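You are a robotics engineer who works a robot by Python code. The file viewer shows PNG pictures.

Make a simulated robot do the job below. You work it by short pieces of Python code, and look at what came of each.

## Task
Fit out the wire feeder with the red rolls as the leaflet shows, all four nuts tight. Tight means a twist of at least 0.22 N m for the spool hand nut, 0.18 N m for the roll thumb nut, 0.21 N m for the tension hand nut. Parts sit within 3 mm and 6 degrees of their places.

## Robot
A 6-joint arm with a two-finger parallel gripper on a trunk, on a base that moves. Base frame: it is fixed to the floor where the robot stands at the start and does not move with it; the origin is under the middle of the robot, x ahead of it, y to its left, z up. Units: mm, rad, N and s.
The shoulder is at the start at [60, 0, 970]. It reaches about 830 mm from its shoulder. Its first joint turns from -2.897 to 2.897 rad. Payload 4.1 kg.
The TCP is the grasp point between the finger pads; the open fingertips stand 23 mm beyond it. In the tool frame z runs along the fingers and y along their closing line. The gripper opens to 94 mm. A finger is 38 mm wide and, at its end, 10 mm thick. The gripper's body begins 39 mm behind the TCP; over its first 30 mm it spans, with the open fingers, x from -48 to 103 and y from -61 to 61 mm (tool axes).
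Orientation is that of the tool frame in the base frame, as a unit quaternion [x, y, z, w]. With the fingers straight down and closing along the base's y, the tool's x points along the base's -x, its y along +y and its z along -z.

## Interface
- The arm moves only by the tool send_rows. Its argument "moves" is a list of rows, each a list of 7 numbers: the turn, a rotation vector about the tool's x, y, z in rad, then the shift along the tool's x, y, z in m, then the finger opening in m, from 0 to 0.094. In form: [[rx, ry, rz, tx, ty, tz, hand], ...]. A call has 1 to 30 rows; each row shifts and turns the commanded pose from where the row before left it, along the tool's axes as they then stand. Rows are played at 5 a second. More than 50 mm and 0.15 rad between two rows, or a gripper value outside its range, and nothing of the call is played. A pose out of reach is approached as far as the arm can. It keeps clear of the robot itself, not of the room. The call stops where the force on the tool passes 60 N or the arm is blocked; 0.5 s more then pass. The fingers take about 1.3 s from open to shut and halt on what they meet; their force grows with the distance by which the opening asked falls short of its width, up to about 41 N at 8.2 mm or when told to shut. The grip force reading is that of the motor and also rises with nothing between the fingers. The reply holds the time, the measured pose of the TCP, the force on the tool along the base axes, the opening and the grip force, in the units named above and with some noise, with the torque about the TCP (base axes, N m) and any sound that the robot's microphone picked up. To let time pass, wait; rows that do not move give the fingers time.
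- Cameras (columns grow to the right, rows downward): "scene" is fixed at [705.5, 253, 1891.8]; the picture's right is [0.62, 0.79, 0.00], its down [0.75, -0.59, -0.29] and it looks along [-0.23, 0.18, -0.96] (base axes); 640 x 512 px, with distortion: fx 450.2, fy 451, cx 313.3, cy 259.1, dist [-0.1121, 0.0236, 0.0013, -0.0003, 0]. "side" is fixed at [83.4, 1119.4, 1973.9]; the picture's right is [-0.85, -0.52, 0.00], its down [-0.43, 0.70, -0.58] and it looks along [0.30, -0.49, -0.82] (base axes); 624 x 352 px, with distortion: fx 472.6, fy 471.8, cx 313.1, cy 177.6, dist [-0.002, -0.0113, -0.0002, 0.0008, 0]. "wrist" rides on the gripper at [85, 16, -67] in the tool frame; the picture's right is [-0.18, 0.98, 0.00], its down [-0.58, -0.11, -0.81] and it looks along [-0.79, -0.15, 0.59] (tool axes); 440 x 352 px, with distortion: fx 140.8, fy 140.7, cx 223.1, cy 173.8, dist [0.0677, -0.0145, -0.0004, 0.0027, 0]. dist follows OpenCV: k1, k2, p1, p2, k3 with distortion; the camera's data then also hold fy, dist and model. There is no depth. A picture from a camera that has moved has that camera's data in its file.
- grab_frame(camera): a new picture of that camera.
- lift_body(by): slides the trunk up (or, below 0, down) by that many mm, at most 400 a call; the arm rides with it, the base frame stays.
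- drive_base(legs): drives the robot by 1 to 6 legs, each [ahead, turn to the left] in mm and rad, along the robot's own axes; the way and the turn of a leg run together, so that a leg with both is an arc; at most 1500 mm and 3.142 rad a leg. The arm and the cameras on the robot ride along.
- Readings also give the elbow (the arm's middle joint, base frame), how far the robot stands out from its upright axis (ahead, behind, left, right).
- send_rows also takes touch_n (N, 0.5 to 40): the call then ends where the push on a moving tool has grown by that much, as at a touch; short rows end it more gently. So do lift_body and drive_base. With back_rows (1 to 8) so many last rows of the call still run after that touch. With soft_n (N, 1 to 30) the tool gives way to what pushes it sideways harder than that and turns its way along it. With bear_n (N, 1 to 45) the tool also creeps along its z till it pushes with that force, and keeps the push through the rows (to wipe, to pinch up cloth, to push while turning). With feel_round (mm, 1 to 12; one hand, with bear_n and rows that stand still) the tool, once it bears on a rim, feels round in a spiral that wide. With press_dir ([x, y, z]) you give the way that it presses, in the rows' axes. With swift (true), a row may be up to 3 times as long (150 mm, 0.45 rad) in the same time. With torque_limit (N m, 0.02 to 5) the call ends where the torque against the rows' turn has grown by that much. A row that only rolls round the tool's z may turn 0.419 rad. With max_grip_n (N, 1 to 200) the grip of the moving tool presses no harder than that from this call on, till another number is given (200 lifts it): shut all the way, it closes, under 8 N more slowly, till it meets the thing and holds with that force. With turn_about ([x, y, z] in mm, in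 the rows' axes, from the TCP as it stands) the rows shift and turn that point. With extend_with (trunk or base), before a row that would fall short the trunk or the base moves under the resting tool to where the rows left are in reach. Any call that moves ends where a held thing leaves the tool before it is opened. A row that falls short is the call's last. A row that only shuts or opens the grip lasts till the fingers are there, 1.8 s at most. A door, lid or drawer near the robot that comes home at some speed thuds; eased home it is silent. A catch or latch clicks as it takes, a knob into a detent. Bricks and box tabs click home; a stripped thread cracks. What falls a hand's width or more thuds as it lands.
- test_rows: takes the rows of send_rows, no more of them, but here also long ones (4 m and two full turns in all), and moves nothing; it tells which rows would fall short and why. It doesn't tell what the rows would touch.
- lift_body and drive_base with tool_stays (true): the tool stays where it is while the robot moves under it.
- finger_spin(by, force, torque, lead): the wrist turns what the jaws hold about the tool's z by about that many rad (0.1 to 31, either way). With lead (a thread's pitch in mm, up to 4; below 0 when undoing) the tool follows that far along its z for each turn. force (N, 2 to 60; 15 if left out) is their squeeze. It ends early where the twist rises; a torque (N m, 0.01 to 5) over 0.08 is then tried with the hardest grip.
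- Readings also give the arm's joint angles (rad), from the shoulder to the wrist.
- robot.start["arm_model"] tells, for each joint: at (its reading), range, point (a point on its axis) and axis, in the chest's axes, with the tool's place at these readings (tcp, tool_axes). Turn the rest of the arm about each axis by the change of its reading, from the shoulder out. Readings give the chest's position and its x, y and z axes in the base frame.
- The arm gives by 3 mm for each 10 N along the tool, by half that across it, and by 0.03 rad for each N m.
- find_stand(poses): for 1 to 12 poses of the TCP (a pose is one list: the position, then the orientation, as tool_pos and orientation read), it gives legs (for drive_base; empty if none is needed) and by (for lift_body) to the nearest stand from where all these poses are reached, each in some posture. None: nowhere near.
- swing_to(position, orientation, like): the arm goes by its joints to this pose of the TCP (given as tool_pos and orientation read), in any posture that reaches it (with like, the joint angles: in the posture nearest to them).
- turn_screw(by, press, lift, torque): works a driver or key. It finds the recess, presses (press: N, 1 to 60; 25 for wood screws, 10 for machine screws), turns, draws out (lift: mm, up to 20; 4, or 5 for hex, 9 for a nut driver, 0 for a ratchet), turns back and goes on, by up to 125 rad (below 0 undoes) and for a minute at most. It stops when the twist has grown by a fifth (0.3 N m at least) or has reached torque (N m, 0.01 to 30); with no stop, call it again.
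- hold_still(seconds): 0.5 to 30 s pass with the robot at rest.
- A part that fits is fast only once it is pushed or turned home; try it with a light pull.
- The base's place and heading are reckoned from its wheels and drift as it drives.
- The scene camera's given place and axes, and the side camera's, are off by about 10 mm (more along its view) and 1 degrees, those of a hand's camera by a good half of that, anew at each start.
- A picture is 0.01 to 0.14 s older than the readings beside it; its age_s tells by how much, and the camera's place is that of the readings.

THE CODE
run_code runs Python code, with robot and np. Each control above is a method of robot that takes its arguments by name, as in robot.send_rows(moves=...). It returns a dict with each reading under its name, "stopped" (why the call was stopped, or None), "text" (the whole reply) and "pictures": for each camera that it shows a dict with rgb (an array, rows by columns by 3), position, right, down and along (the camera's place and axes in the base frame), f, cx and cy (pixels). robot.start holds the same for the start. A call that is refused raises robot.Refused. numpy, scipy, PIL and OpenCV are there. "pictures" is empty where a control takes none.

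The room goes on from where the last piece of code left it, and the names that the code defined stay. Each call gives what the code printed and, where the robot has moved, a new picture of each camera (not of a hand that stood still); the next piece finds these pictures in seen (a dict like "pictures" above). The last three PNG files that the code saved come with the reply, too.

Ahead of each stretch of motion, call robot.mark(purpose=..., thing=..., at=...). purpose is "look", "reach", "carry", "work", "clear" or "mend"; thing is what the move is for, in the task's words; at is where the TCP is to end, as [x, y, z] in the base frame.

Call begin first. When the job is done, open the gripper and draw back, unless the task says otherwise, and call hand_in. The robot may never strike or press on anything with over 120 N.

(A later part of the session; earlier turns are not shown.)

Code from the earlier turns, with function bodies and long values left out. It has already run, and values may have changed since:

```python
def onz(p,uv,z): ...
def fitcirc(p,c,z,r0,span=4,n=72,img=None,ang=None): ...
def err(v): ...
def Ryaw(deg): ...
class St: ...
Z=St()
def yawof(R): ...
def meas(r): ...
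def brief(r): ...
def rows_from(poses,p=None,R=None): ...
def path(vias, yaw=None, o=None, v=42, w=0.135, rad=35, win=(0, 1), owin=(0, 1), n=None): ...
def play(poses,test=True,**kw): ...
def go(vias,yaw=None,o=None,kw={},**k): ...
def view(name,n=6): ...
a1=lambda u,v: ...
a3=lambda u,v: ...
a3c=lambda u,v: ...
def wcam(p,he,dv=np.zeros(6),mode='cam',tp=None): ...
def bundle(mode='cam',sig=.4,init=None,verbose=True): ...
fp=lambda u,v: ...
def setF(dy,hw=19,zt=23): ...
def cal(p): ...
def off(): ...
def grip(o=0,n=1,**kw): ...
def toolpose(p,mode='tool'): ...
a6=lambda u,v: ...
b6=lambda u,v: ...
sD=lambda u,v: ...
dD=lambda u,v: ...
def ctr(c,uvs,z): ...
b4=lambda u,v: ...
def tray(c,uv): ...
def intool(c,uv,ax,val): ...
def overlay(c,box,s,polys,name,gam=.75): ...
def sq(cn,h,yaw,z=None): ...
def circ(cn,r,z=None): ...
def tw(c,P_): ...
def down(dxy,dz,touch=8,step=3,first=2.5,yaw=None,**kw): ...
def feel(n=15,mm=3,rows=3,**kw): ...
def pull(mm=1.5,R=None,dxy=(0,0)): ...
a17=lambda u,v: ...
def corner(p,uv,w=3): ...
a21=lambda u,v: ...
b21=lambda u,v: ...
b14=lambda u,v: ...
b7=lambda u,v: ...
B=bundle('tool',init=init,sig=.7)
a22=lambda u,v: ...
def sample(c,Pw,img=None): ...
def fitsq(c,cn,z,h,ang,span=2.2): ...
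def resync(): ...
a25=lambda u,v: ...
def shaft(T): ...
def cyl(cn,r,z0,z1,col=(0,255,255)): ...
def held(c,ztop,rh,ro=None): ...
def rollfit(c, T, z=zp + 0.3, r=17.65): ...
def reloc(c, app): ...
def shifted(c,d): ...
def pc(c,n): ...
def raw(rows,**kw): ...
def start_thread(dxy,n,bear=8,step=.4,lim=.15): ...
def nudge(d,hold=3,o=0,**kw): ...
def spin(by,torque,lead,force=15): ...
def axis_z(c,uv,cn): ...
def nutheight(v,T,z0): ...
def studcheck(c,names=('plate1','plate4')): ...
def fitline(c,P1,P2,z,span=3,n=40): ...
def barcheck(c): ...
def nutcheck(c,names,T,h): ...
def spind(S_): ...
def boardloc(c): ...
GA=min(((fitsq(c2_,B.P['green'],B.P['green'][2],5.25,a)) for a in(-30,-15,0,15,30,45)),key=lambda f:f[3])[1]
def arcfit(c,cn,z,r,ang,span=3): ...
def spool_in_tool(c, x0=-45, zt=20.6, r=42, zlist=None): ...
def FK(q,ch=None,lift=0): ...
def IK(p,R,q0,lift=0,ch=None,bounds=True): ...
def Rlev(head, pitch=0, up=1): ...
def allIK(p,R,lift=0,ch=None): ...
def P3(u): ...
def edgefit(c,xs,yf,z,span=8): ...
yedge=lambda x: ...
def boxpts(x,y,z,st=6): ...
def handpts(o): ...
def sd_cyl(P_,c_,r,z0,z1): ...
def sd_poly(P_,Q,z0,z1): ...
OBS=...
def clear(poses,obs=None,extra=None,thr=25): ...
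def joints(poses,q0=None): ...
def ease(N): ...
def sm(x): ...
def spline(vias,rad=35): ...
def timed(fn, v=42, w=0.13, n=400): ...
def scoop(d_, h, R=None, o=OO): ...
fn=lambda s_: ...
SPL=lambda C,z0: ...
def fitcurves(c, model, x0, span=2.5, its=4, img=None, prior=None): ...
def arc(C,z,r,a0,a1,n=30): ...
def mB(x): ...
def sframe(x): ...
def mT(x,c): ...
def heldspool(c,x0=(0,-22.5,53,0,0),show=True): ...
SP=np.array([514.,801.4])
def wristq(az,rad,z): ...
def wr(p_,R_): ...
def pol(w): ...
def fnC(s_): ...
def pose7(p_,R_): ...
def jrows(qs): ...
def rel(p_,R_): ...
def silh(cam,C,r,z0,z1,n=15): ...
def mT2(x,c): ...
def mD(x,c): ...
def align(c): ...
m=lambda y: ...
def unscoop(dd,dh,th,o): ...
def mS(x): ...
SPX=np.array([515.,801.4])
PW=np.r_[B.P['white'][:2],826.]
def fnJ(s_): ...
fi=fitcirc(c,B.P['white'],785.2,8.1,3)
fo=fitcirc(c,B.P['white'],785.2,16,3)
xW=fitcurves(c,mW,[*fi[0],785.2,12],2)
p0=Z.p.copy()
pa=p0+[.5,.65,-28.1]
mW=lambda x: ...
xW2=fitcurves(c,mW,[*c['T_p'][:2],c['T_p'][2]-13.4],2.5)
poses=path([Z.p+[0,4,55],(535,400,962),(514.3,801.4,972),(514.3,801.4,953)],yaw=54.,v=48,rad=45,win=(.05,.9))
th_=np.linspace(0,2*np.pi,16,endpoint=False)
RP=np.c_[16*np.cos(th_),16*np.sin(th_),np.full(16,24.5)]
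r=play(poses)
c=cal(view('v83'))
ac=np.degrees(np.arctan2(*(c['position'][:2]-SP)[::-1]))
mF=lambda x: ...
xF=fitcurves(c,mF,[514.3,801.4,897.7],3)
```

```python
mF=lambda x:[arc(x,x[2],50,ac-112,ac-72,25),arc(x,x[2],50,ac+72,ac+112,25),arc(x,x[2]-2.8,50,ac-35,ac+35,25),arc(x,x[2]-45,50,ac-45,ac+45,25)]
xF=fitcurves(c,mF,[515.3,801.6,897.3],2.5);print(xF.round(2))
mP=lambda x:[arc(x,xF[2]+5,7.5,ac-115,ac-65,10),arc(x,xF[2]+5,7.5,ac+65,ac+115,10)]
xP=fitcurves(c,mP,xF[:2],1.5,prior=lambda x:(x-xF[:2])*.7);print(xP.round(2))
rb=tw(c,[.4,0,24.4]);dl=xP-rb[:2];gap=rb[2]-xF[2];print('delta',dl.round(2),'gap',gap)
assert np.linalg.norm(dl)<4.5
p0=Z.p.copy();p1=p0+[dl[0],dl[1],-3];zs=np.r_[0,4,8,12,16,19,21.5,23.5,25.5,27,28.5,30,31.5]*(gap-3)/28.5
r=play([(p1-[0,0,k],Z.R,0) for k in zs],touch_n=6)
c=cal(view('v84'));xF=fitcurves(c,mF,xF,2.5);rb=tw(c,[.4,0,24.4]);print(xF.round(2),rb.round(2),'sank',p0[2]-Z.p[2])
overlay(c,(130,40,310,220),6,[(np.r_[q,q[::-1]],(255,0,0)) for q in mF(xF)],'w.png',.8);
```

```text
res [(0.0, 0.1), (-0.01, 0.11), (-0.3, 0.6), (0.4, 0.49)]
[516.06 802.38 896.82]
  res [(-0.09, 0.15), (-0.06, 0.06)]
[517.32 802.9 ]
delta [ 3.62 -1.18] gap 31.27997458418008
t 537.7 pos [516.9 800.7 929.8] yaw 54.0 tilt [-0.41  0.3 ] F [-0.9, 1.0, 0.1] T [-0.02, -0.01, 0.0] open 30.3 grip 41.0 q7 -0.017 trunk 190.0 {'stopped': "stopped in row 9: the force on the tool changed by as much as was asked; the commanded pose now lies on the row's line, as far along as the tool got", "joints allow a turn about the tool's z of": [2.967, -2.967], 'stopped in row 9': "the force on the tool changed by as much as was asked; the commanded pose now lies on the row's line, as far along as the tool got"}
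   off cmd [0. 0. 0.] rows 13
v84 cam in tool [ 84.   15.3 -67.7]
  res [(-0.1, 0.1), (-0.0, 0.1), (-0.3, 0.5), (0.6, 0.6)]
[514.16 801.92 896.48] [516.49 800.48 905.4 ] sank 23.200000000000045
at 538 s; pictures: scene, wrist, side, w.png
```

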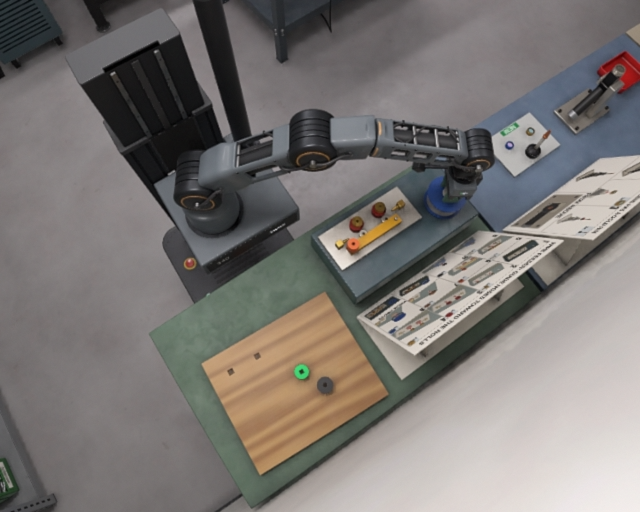

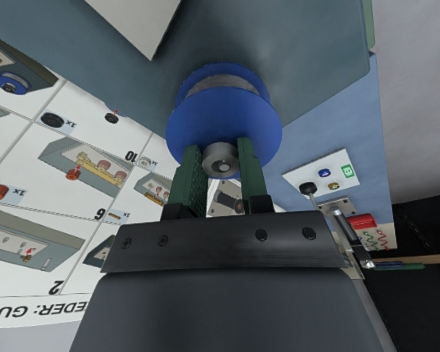

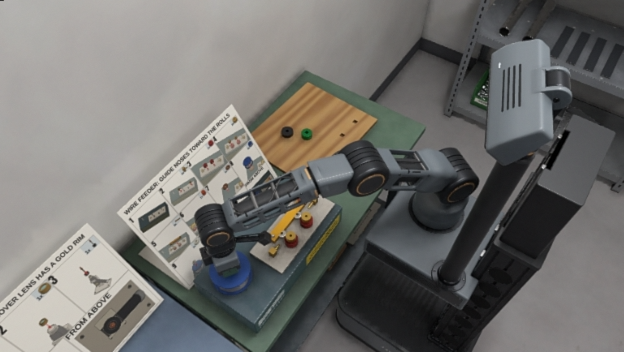

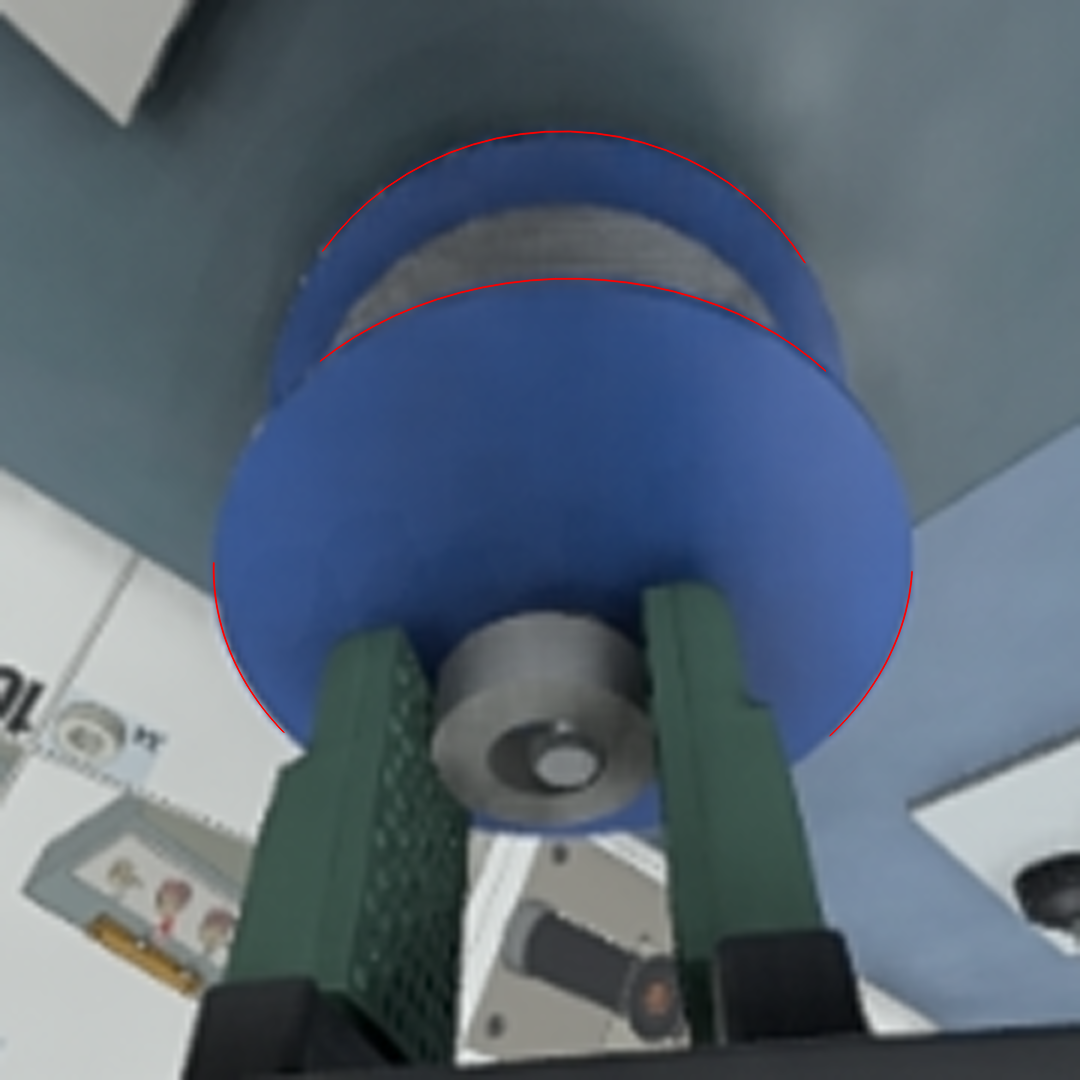

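```python
zt=xF[2]+21.6
fs=fitcirc(c,xF[:2],zt,4.,1.5);hb=held(c,12.6,8.1);print(fs,tw(c,hb))
dl=(fs[0]+xF[:2])/2-tw(c,[hb[0],hb[1],24.4])[:2];print(dl,xF[:2]-rb[:2],fs[0]-rb[:2])
assert np.linalg.norm(dl)<3.6
Z.R=Ryaw(54);p0=Z.p.copy();p1=p0+[dl[0]*.9,dl[1]*.9,.8]
r=play([(p1-[0,0,k],Z.R,0) for k in(0,0.3,2,3.5,5,6.5,8,9,10,11,12)],touch_n=6)
c=cal(view('v85'));xF=fitcurves(c,mF,xF,2.5);rb=tw(c,[.4,0,24.4]);print(xF.round(2),rb.round(2),'sank',p0[2]-Z.p[2])
overlay(c,(130,40,310,220),6,[],'w.png',.8);
```

```text
held [ 0.56 -0.9  12.59] r 7.39 0.39
(array([514.84572388, 802.67880074]), np.float64(4.100081555565691), np.float64(0.09964090512641777)) [517.20846643 799.77156363 917.2       ]
[-2.6249965   2.47735379] [-2.33834113  1.43935446] [-1.64800942  2.19621208]
Traceback (most recent call last):
  File "code137", line 5, in <module>
    assert np.linalg.norm(dl)<3.6
           ^^^^^^^^^^^^^^^^^^^^^^
AssertionError
at 538 s; pictures: none, as the robot has not moved
```

```python
dl=(fs[0]+xF[:2])/2-rb[:2];print(dl)
Z.R=Ryaw(54);p0=Z.p.copy();p1=p0+[dl[0]*.95,dl[1]*.95,.8]
r=play([(p1-[0,0,k],Z.R,0) for k in(0,0.3,2,3.5,5,6.5,8,9,10,11,12)],touch_n=6)
c=cal(view('v85'));xF=fitcurves(c,mF,xF,2.5);rb=tw(c,[.4,0,24.4]);print(xF.round(2),rb.round(2),'sank',p0[2]-Z.p[2])
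overlay(c,(130,40,310,220),6,[],'w.png',.8);
```

```text
[-1.99317528  1.81778327]
t 540.6 pos [514.2 803.  921.8] yaw 54.0 tilt [-0.36 -0.31] F [-1.1, -2.9, 1.2] T [-0.05, 0.06, -0.01] open 30.3 grip 40.8 q7 -0.01 trunk 190.0 {'stopped': "stopped in row 11: the force on the tool changed by as much as was asked; the commanded pose now lies on the row's line, as far along as the tool got", "joints allow a turn about the tool's z of": [2.967, -2.967], 'stopped in row 11': "the force on the tool changed by as much as was asked; the commanded pose now lies on the row's line, as far along as the tool got"}
   off cmd [0. 0. 0.] rows 11
v85 cam in tool [ 84.6  15.7 -67.8]
  res [(0.02, 0.07), (0.0, 0.1), (-0.5, 0.7), (0.72, 0.72)]
[514.3  802.87 896.26] [513.85 802.51 897.4 ] sank 8.0
at 541 s; pictures: scene, wrist, side, w.png
```

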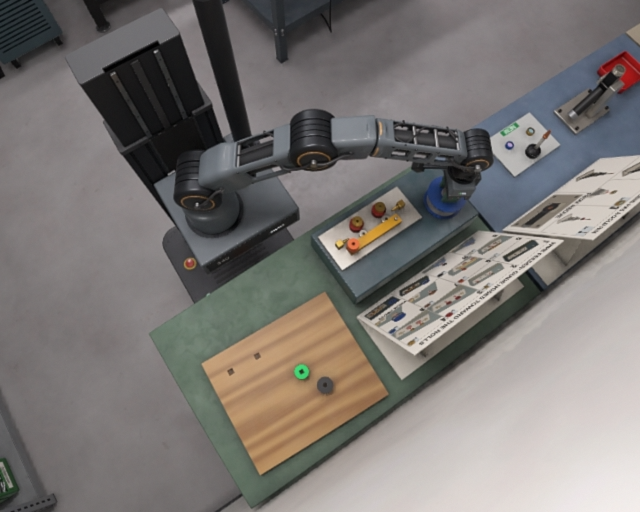

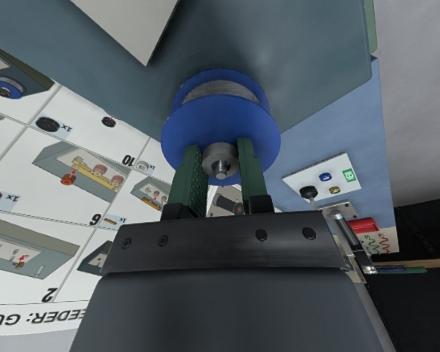

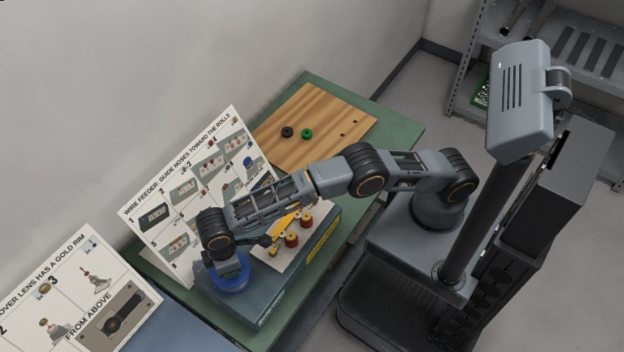

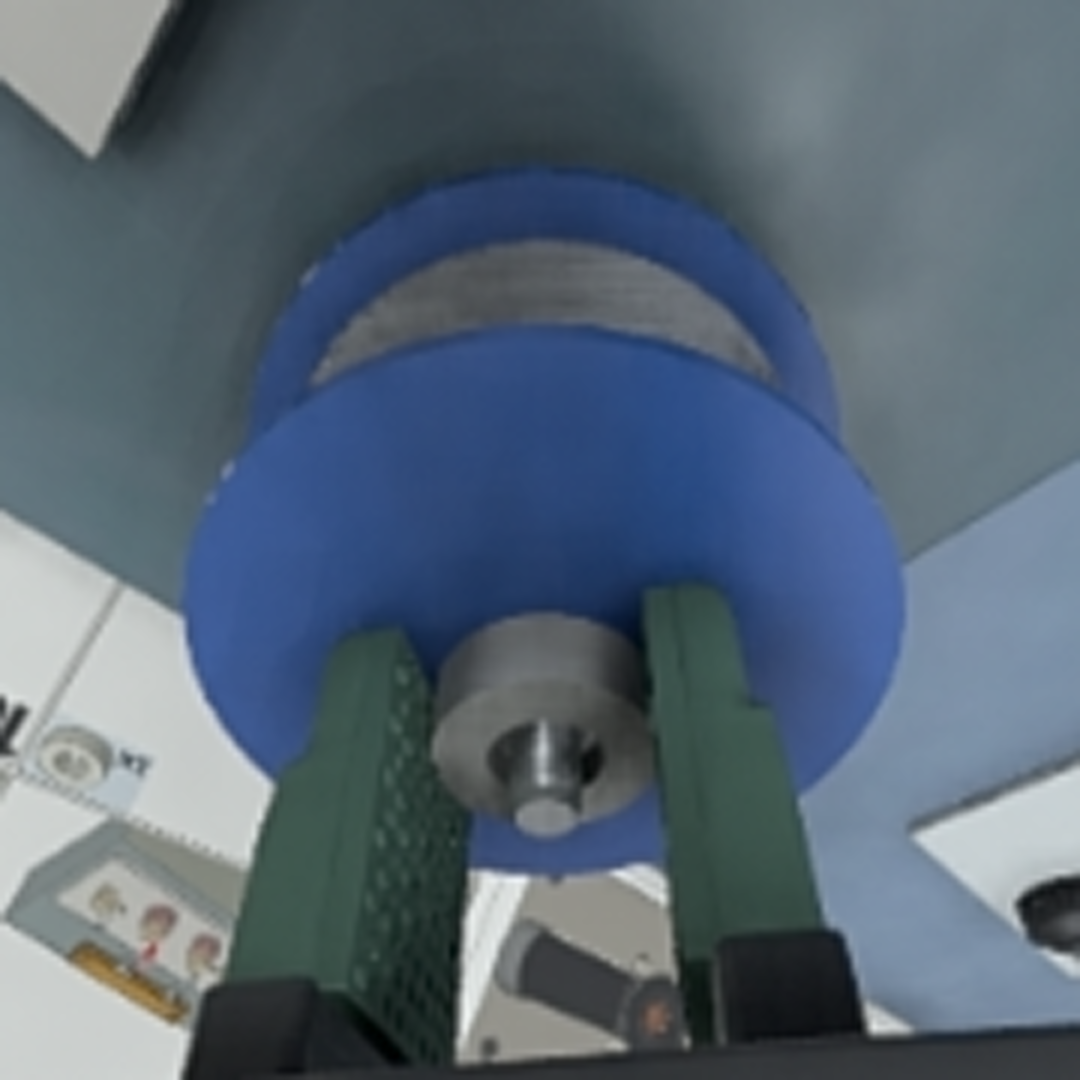

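```python
Z.R=Ryaw(54)
robot.mark(purpose='clear',thing='white ring',at=[514.,801.,965.])
r=grip(44,1)
PB=np.r_[B.P['black'][:2]+[.4,0],828.]
robot.mark(purpose='reach',thing='black spool hand nut',at=[float(PB[0]),float(PB[1]),799.])
poses=path([Z.p+[0,0,52],(545,430,965),PB+[0,0,62],PB],yaw=54.,o=58,v=48,rad=40,owin=(.1,.5))
OBS['white']=lambda P_:sd_cyl(P_,SPX,16,897.5,909.5)
clear(poses[1:],thr=45)
r=play(poses)
c=cal(view('v86'))
fi=fitcirc(c,B.P['black'],791,5.2,2.5);fo=fitcirc(c,B.P['black'],791,20.3,3);print(fi,fo,c['T_p'])
overlay(c,(150,60,310,220),7,[(circ([*fi[0],791],fi[1]),(255,0,0))],'w.png',.55);
```

```text
t 541.5 pos [516.2 804.4 921. ] yaw 54.1 tilt [-0.3  -0.41] F [0.3, -0.4, -0.4] T [-0.04, -0.02, -0.01] open 43.5 grip 0.0 q7 -0.009 trunk 190.0 {'mean force': [-0.7, -1.13, 0.61], "joints allow a turn about the tool's z of": [2.967, -2.967]}
   off cmd [ 2.   1.4 -0.8] rows 1
{('fing', 'black'): (16.0, 15), ('fing', 'green'): (21.6, 15), ('fing', 'stud'): (25.5, 0), ('fing', 'board'): (31.6, 15), ('fing', 'white'): (33.2, 0), ('fing', 'parts'): (40.7, 7), ('fing', 'bench'): (44.6, 15), ('fing', 'spool'): (44.9, 0)}
t 545.4 pos [694.1 283.1 827.5] yaw 54.1 tilt [-0.46 -0.11] F [0.0, -0.7, 0.0] T [-0.02, 0.03, -0.01] open 57.3 grip 0.0 q7 -1.007 trunk 190.0 {"joints allow a turn about the tool's z of": [4.014, -1.92]}
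   off cmd [ 1.4  0.9 -0.5] rows 17
v86 cam in tool [ 84.8  16.2 -68. ]
(array([691.44767761, 282.16801142]), np.float64(5.145100042045685), np.float64(0.09943636657906607)) (array([691.43286478, 282.06347384]), np.float64(19.778833238666138), np.float64(0.11520909851625483)) [694.1 283.1 827.5]
at 545 s; pictures: scene, wrist, side, w.png
```

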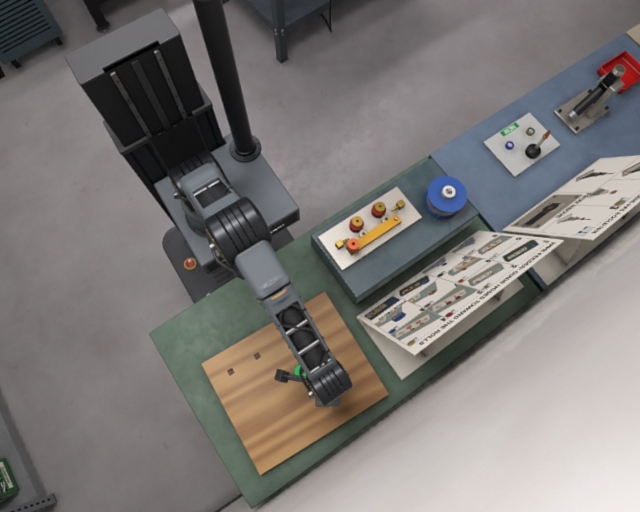

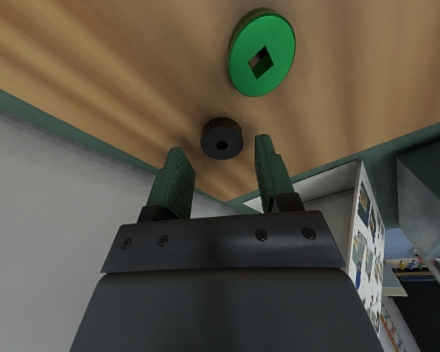

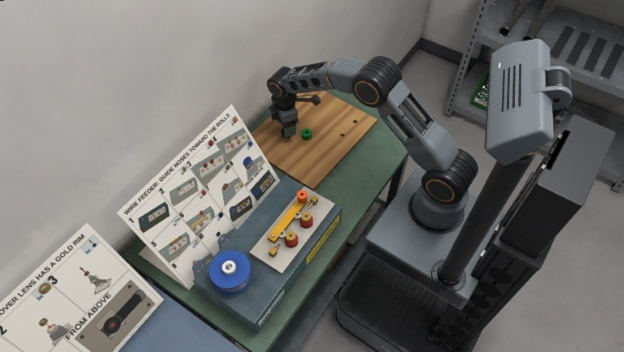

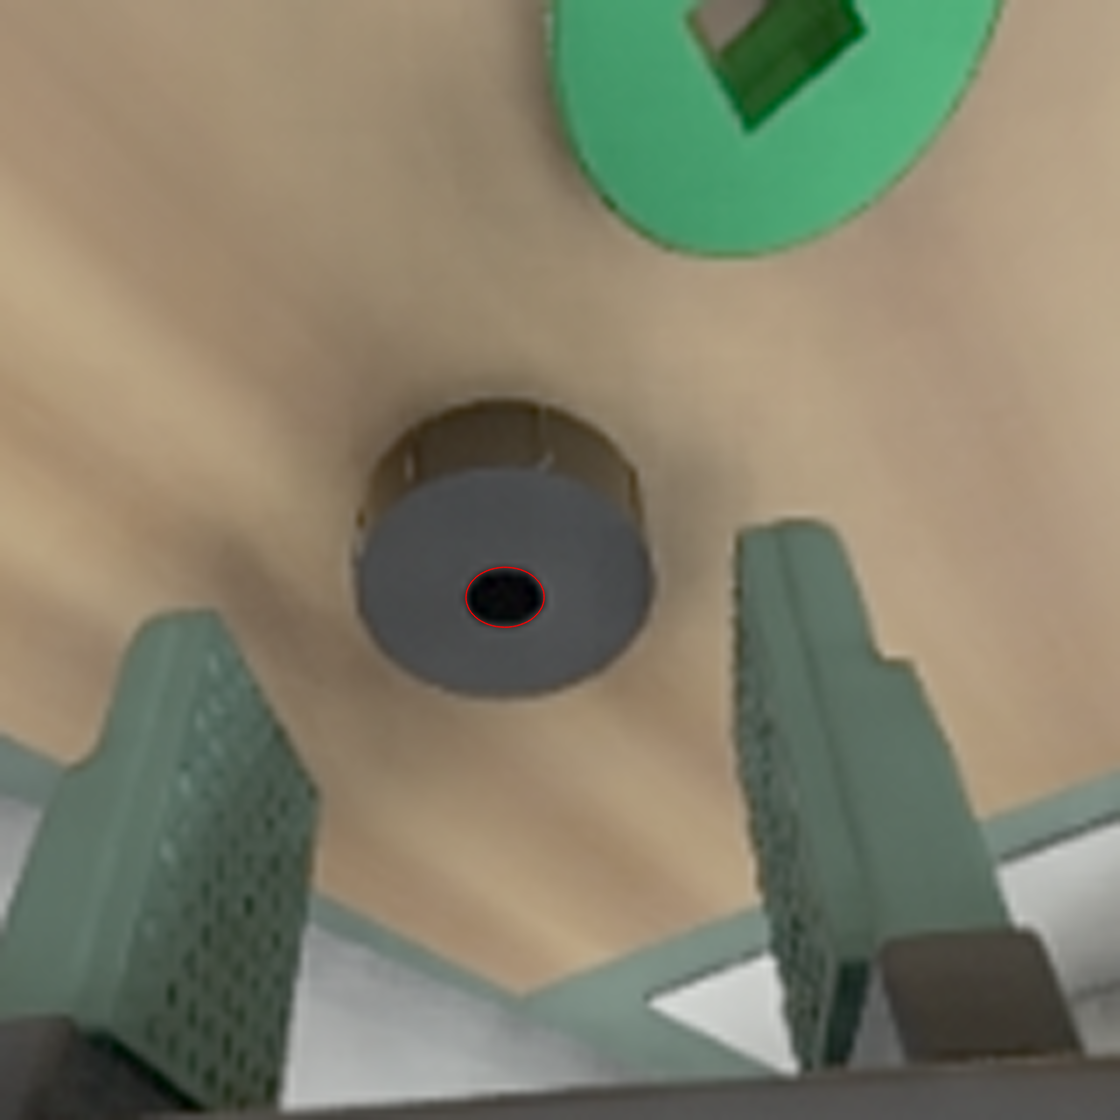

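```python
ac=np.degrees(np.arctan2(*(c['position'][:2]-fi[0])[::-1]))
mN=lambda x:[arc(x,x[2],20,0,355,70),arc(x,x[2],5.2,0,355,30),arc(x,x[2]-x[3],20,ac-55,ac+55,25)]
xN=fitcurves(c,mN,[*fi[0],790.3,17],2);print(xN.round(2))
fg=fitsq(c,B.P['green'],B.P['green'][2],5.25,GA,span=3);print('green',fg)
d_,e_=reloc(c,[(B.P['black'],fi[0]),(B.P['green'],fg[0])]);print(d_.round(2),e_)
u=(np.array([[411,470],[546,455],[636,497]],float)+.5)/7-.5+[150,60];Q=onz(c,u,xN[2]-2.5)[:,:2]-xN[:2];an=np.degrees(np.arctan2(Q[:,1],Q[:,0]));print(an,np.linalg.norm(Q,axis=1),an%45)
rib=np.degrees(np.angle(np.mean(np.exp(8j*np.radians(an)))))/8;yw=54+((rib+22.5-54+22.5)%45-22.5);print('rib',rib,'yaw',yw)
```

```text
res [(0.0, 0.1), (0.0, 0.1), (0.0, 0.1)]
[692.37 283.   789.59  13.75]
green (array([633.05, 256.07]), np.float64(83.9), np.float64(10.52), np.float64(0.05))
[ 0.52 -0.47  0.55] [ 0.05 -0.13 -0.05  0.13  0.06]
[-104.37672175 -150.60398166  173.82595709] [20.99092561 20.36340568 21.35554491] [30.62327825 29.39601834 38.82595709]
rib -12.232238667381628 yaw 55.26776133261837
at 545 s; pictures: none, as the robot has not moved
```

```python
p0=Z.p.copy();pa=p0+[-1.7,-.45,-28];Rn=Ryaw(55)
r=play([(p0+(pa-p0)*k,Rn,o) for k,o in((.3,56),(.65,53),(.9,50),(1,50))])
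r=grip(0,1)
c=cal(view('v87'));ac=np.degrees(np.arctan2(*(c['position'][:2]-xN[:2])[::-1]))
mN=lambda x:[arc(x,x[2],20,ac-60,ac+60,30),arc(x,x[2],20,ac+130,ac+230,30),arc(x,x[2],5.2,0,355,30),arc(x,x[2]-13.75,20,ac-50,ac+50,25)]
xN2=fitcurves(c,mN,[*c['T_p'][:2],c['T_p'][2]-9.4],2.5);hN=c['T_R'].T@(xN2-c['T_p']);print('in tool',hN.round(2))
overlay(c,(170,100,290,220),7,[(np.r_[q,q[::-1]],(255,0,0)) for q in mN(xN2)],'w.png',.55);
```

```text
t 546.7 pos [692.7 281.4 799.7] yaw 54.9 tilt [-0.35 -0.31] F [-0.3, -0.7, -0.5] T [0.01, 0.02, 0.0] open 49.5 grip 0.2 q7 -1.021 trunk 190.0 {"joints allow a turn about the tool's z of": [4.014, -1.92]}
   off cmd [ 1.7 -0.3 -0.3] rows 4
t 547.7 pos [692.7 281.4 799.8] yaw 54.9 tilt [-0.46 -0.37] F [-0.3, 0.8, 0.3] T [0.01, 0.01, 0.03] open 38.7 grip 40.9 q7 -1.021 trunk 190.0 {'mean force': [-0.01, -0.06, -0.1], "joints allow a turn about the tool's z of": [4.014, -1.92]}
   off cmd [ 1.7 -0.3 -0.2] rows 1
v87 cam in tool [ 85.7  16.2 -66.3]
  res [(0.15, 0.2), (0.1, 0.1), (-0.0, 0.05), (0.0, 0.1)]
in tool [-0.85 -0.02  8.46]
at 548 s; pictures: scene, wrist, side, w.png
```

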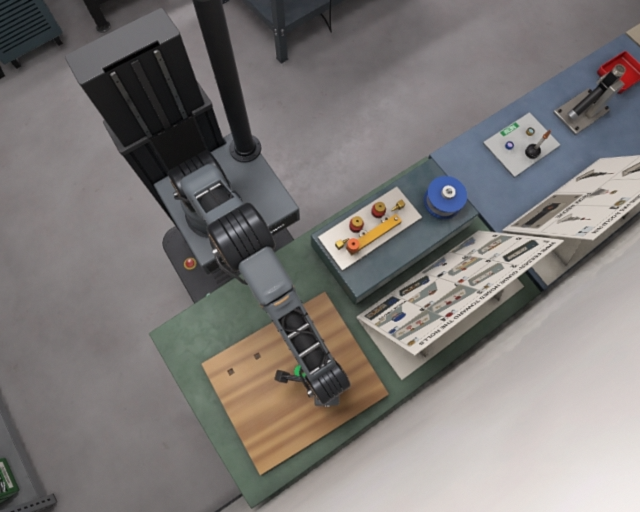

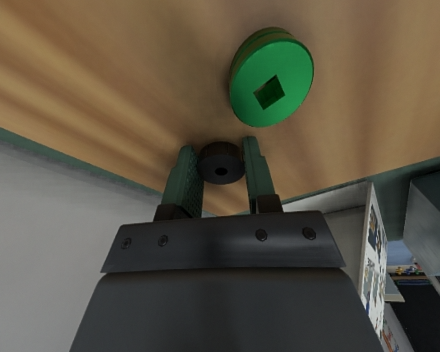

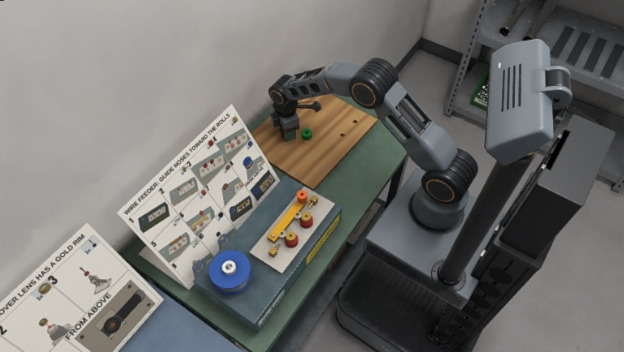

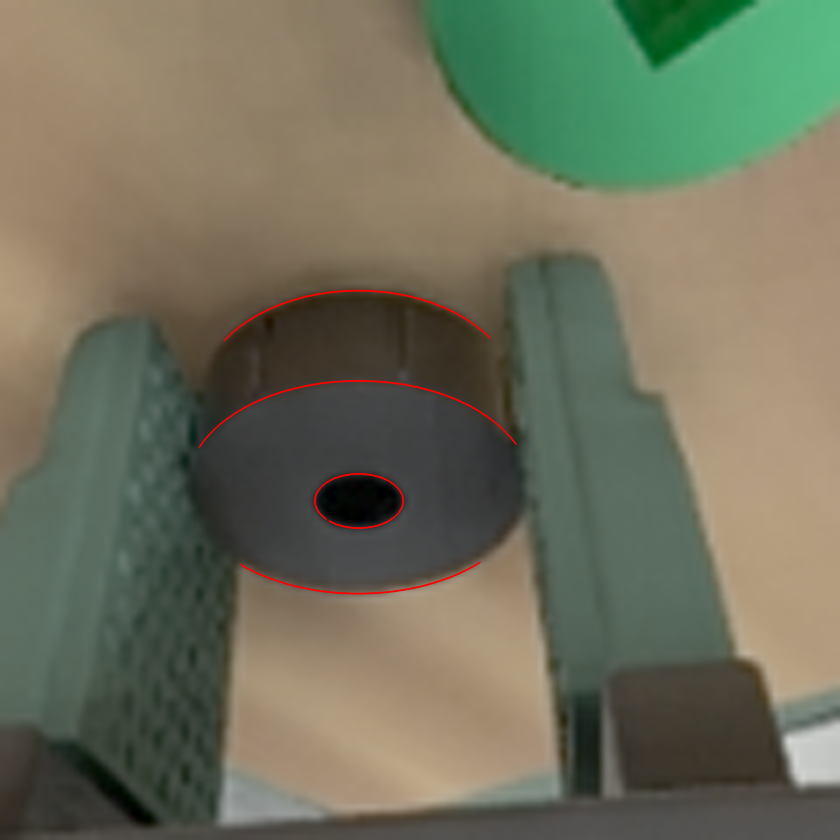

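```python
robot.mark(purpose='carry',thing='black spool hand nut',at=[514.,802.,944.])
Rn=Ryaw(170);off_=Rn@np.array([hN[0],hN[1],0]);tg=np.array([514.4,800.3])-off_[:2]
poses=path([Z.p+[0,2,55],(545,410,965),(*tg,973),(*tg,954)],yaw=170.,v=48,rad=45,win=(.06,.92))
NP=np.c_[21*np.cos(th_),21*np.sin(th_),np.full(16,26)]
clear([(p_,R_,39) for p_,R_,o in poses[1:]],dict(black=None),extra=NP,thr=60)
r=play(poses)
c=cal(view('v88'));ac=np.degrees(np.arctan2(*(c['position'][:2]-SP)[::-1]))
mF=lambda x:[arc(x,x[2],50,ac-112,ac-72,25),arc(x,x[2],50,ac+72,ac+112,25),arc(x,x[2]-2.8,50,ac-35,ac+35,25),arc(x,x[2]-42.2,42.8,ac-40,ac+40,25)]
xF=fitcurves(c,mF,[514.5,802,897],3);print('spool',xF.round(2))
mR=lambda x:[arc(x,x[2],16,ac-75,ac+75,40),arc(x,x[2]-11.8,16,ac-60,ac+60,25)]
xR=fitcurves(c,mR,xF+[0,0,11.8],2,prior=lambda x:[(x[2]-xF[2]-11.8)*3]);print('ring',xR.round(2),'nut bottom',tw(c,[hN[0],hN[1],26]).round(2))
overlay(c,(140,50,300,210),7,[(np.r_[q,q[::-1]],(255,0,0)) for q in mF(xF)+mR(xR)],'w.png',.7);
```

```text
{('held', 'stud'): (14.6, 18), ('fing', 'stud'): (15.6, 18), ('held', 'white'): (18.9, 18), ('fing', 'white'): (21.6, 18), ('fing', 'green'): (27.4, 0), ('held', 'green'): (29.4, 0), ('held', 'spool'): (30.3, 18), ('fing', 'spool'): (33.3, 18), ('held', 'board'): (37.9, 0), ('fing', 'board'): (40.9, 0), ('fing', 'parts'): (41.3, 8), ('held', 'parts'): (41.4, 11), ('held', 'bench'): (50.9, 0), ('fing', 'bench'): (53.9, 0), ('body', 'leaf'): (55.4, 3)}
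t 552.2 pos [519.8 800.2 952.4] yaw 169.8 tilt [-0.57  0.05] F [0.1, 0.1, -1.3] T [0.03, -0.01, -0.01] open 38.7 grip 41.0 q7 -2.04 trunk 190.0 {"joints allow a turn about the tool's z of": [5.061, -0.873]}
   off cmd [ 4.6  0.1 -1.6] rows 20
v88 cam in tool [ 83.5  17.4 -66.5]
  res [(-0.0, 0.1), (0.1, 0.1), (0.61, 0.71), (-0.19, 0.21)]
spool [514.36 803.04 896.19]
  res [(0.1, 0.1), (-0.1, 0.1)]
ring [514.97 803.28 907.99] nut bottom [518.75 800.39 926.41]
at 552 s; pictures: scene, wrist, side, w.png
```

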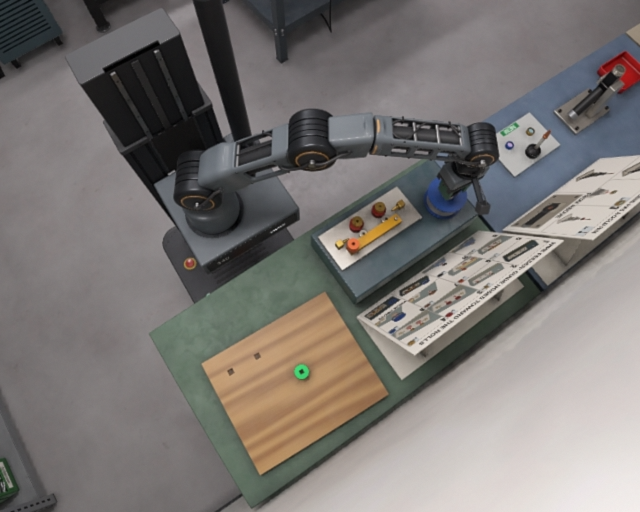

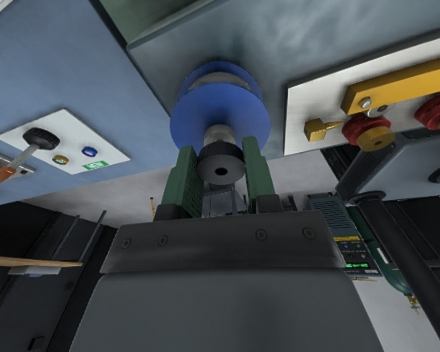

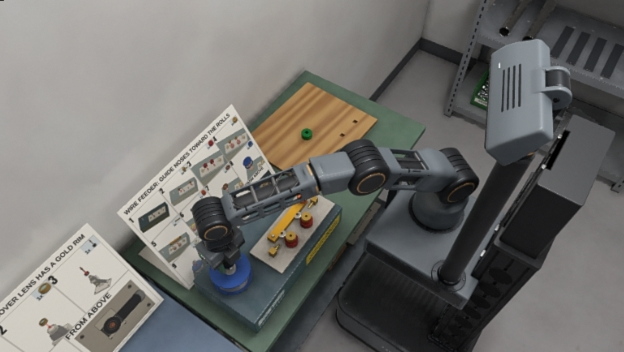

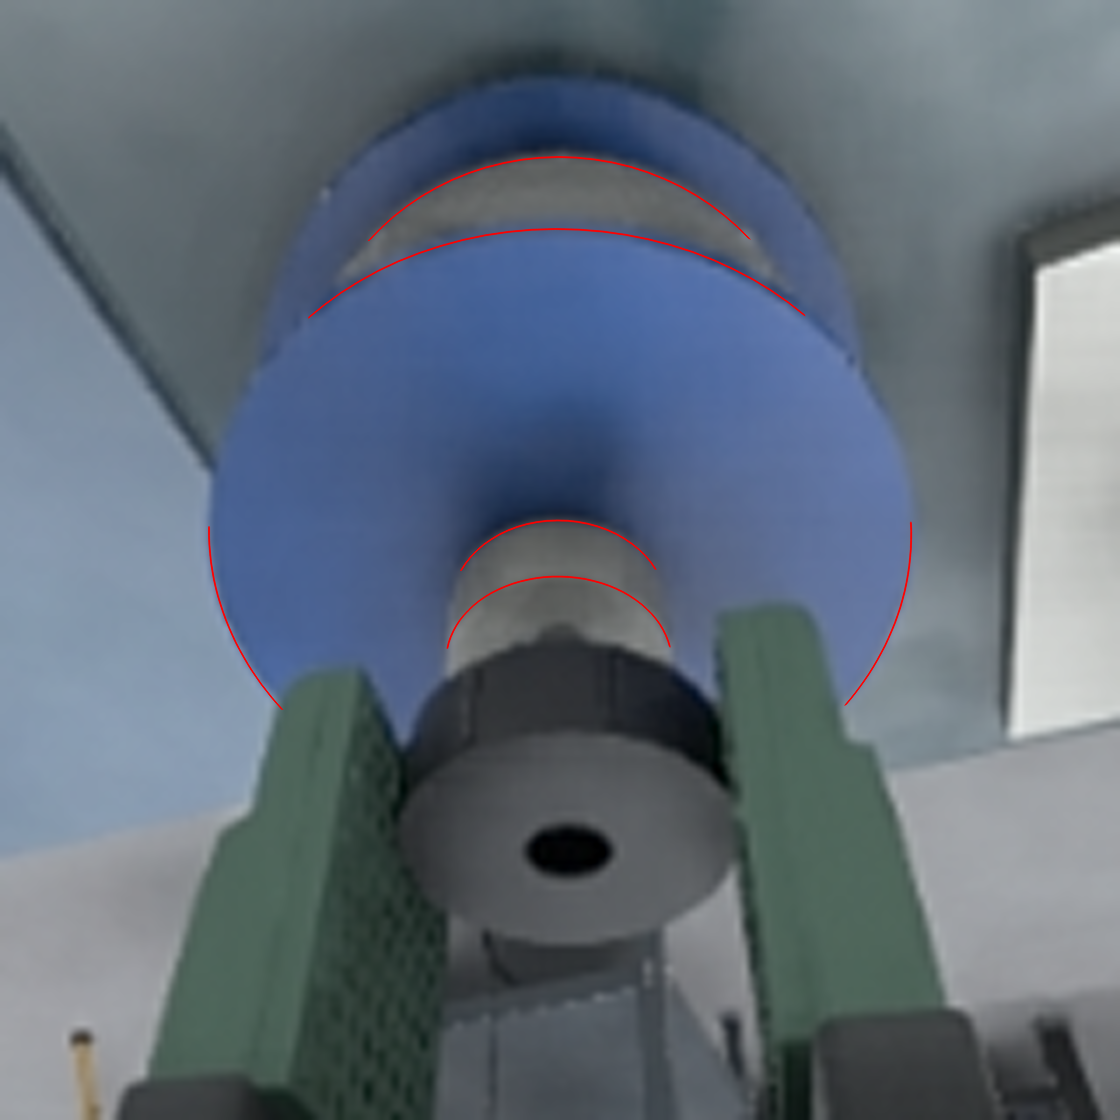

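```python
p0=Z.p.copy();pa=p0+[-3.6,2.5,-6]
r=play([(p0+(pa-p0)*k,Z.R,0) for k in(.6,1,1)],touch_n=6)
def nutoff(name):
    global ac,xF,xR,c
    c=cal(view(name));ac=np.degrees(np.arctan2(*(c['position'][:2]-SP)[::-1]))
    xF=fitcurves(c,mF,xF,3);mR=lambda x:[arc(x,x[2],16,ac-40,ac+40,25),arc(x,x[2]-11.8,16,ac-60,ac+60,25)]
    xR=fitcurves(c,mR,xF+[0,0,11.8],2,prior=lambda x:[(x[2]-xF[2]-11.8)*3]);nb=tw(c,[hN[0],hN[1],26])
    print('spool',xF.round(2),'ring',xR.round(2),'nut bottom',nb.round(2),'delta',((xF+xR)[:2]/2-nb[:2]).round(2),'above ring',round(nb[2]-xR[2],1))
    overlay(c,(140,50,300,210),7,[(np.r_[q,q[::-1]],(255,0,0)) for q in mF(xF)+mR(xR)],'w.png',.7);return (xF+xR)[:2]/2-nb[:2]
dl=nutoff('v89')
```

```text
t 552.9 pos [514.7 802.3 947.7] yaw 169.8 tilt [-0.47 -0.07] F [-0.3, -0.4, 0.1] T [-0.03, 0.01, -0.02] open 38.7 grip 40.9 q7 -2.033 trunk 190.0 {"joints allow a turn about the tool's z of": [4.887, -0.873]}
   off cmd [ 3.1 -0.3 -0.3] rows 3
v89 cam in tool [ 84.8  17.2 -66.4]
  res [(0.09, 0.11), (0.01, 0.11), (0.51, 0.51), (-0.49, 0.49)]
  res [(0.19, 0.2), (-0.2, 0.2)]
spool [512.94 802.29 896.02] ring [513.51 802.57 907.85] nut bottom [513.66 802.45 921.71] delta [-0.44 -0.02] above ring 13.9
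at 553 s; pictures: scene, wrist, side, w.png
```

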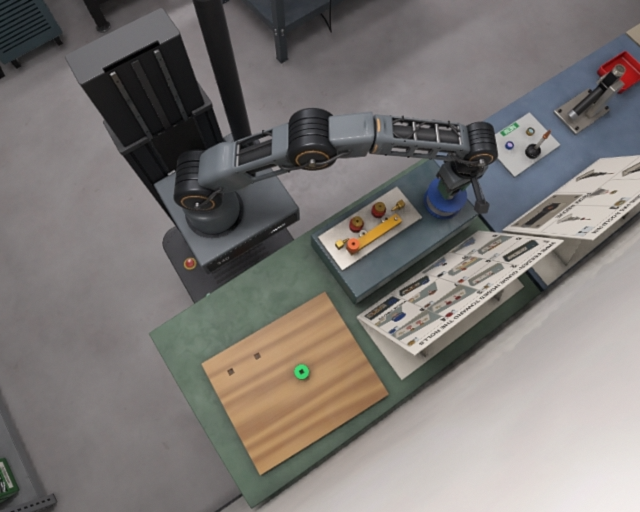

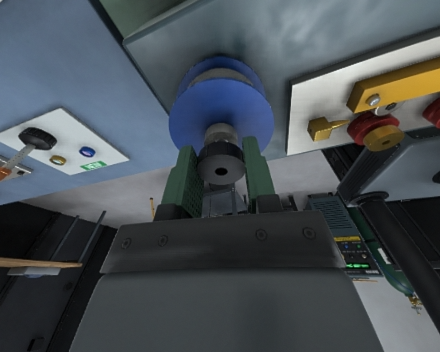

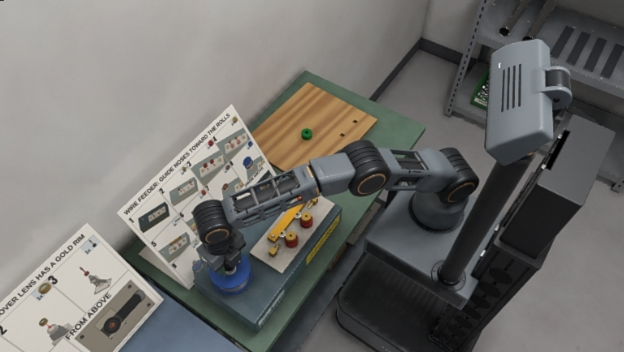

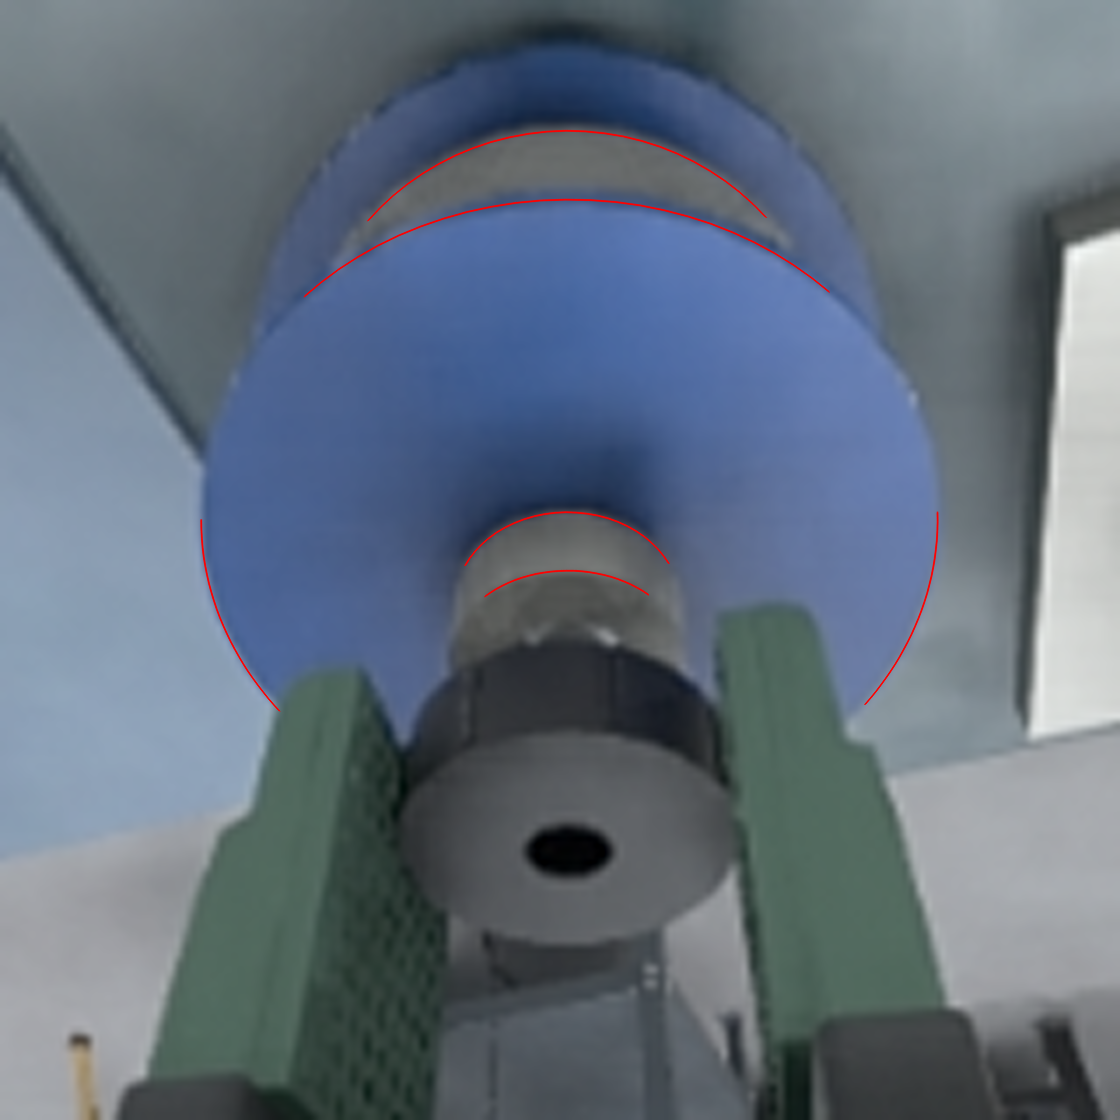

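```python
z0=Z.p[2];p0=Z.p.copy()
r=play([(p0+[.25,.05,-k],Z.R,0) for k in(1.2,2.4,3.4,4.4,5.4,6.4,7.4,8.4)],touch_n=6)
dl=nutoff('v90')
```

```text
t 554.7 pos [514.8 803.3 945.4] yaw 169.8 tilt [-0.46  0.04] F [0.6, 0.1, 0.7] T [0.01, 0.0, -0.01] open 38.7 grip 40.8 q7 -2.03 trunk 190.0 {'stopped': "stopped in row 6: the force on the tool changed by as much as was asked; the commanded pose now lies on the row's line, as far along as the tool got", "joints allow a turn about the tool's z of": [4.887, -0.873], 'stopped in row 6': "the force on the tool changed by as much as was asked; the commanded pose now lies on the row's line, as far along as the tool got"}
   off cmd [0. 0. 0.] rows 8
v90 cam in tool [ 82.9  17.6 -67.7]
  res [(-0.0, 0.2), (0.09, 0.09), (0.49, 0.69), (-0.31, 0.31)]
  res [(0.1, 0.1), (-0.1, 0.1)]
spool [514.31 802.56 896.16] ring [514.84 802.79 907.98] nut bottom [513.78 803.47 919.41] delta [ 0.79 -0.8 ] above ring 11.4
at 555 s; pictures: scene, wrist, side, w.png
```

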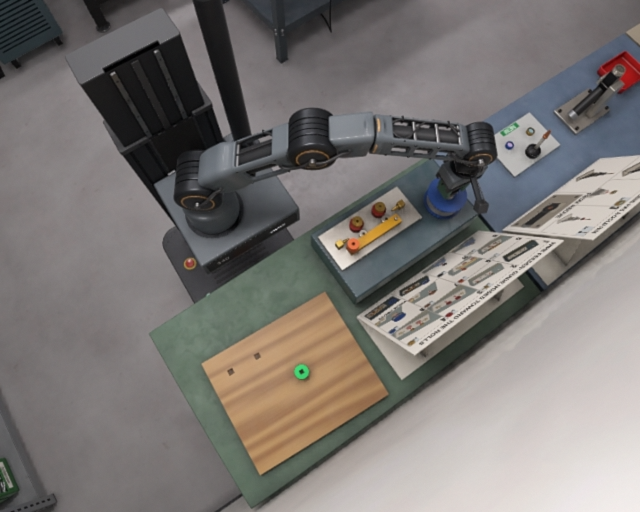

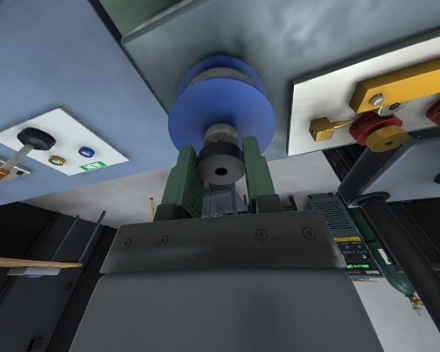

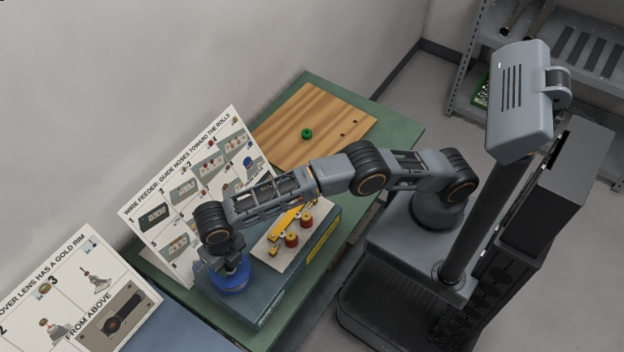

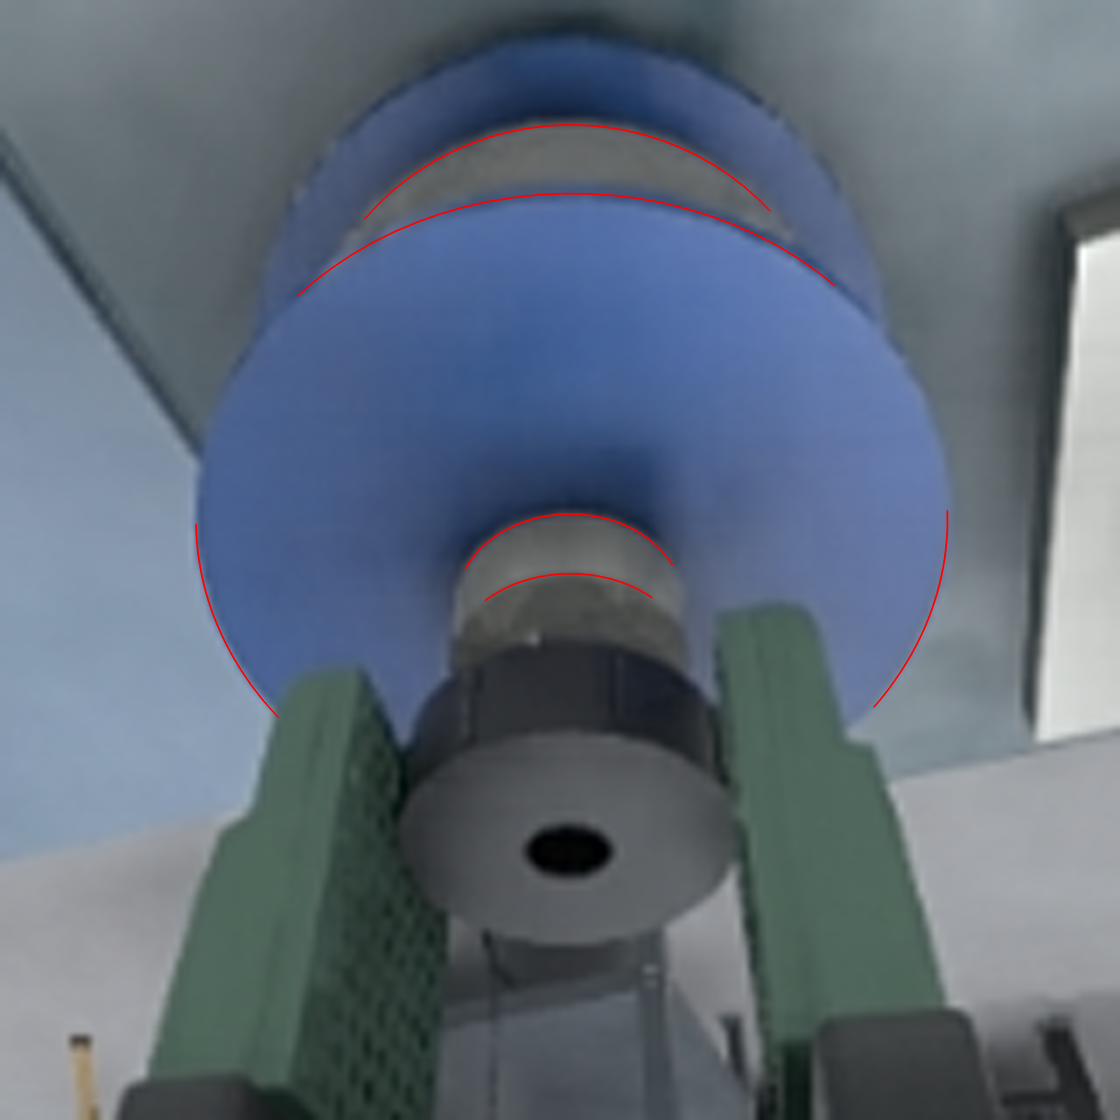

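```python
robot.mark(purpose='work',thing='black spool hand nut',at=[514.6,802.5,935.])
zb=Z.p[2];r=start_thread((.7,-.7),11);print('sank',zb-Z.p[2],r['text'].split('\n')[-1])
F=np.array(r.get('mean force',r['wrist_force']))
c=cal(view('v91'));overlay(c,(140,50,300,210),7,[],'w.png',.7);
```

```text
t 558.3 pos [513.6 803.2 939.9] yaw -82.5 tilt [-0.01  0.16] F [-0.4, -1.0, 7.9] T [0.14, -0.19, 0.01] open 38.3 grip 41.2 q7 2.37 trunk 190.0 {'mean force': [-0.59, -1.4, 7.93], "joints allow a turn about the tool's z of": [0.524, -5.236]}
sank 5.5 chest axes: [[0.9975, -0.0706, 0.0004], [0.0706, 0.9975, 0.0004], [-0.0004, -0.0003, 1.0]]
v91 cam in tool [ 82.7  15.9 -67.1]
at 558 s; pictures: scene, wrist, side, w.png
```

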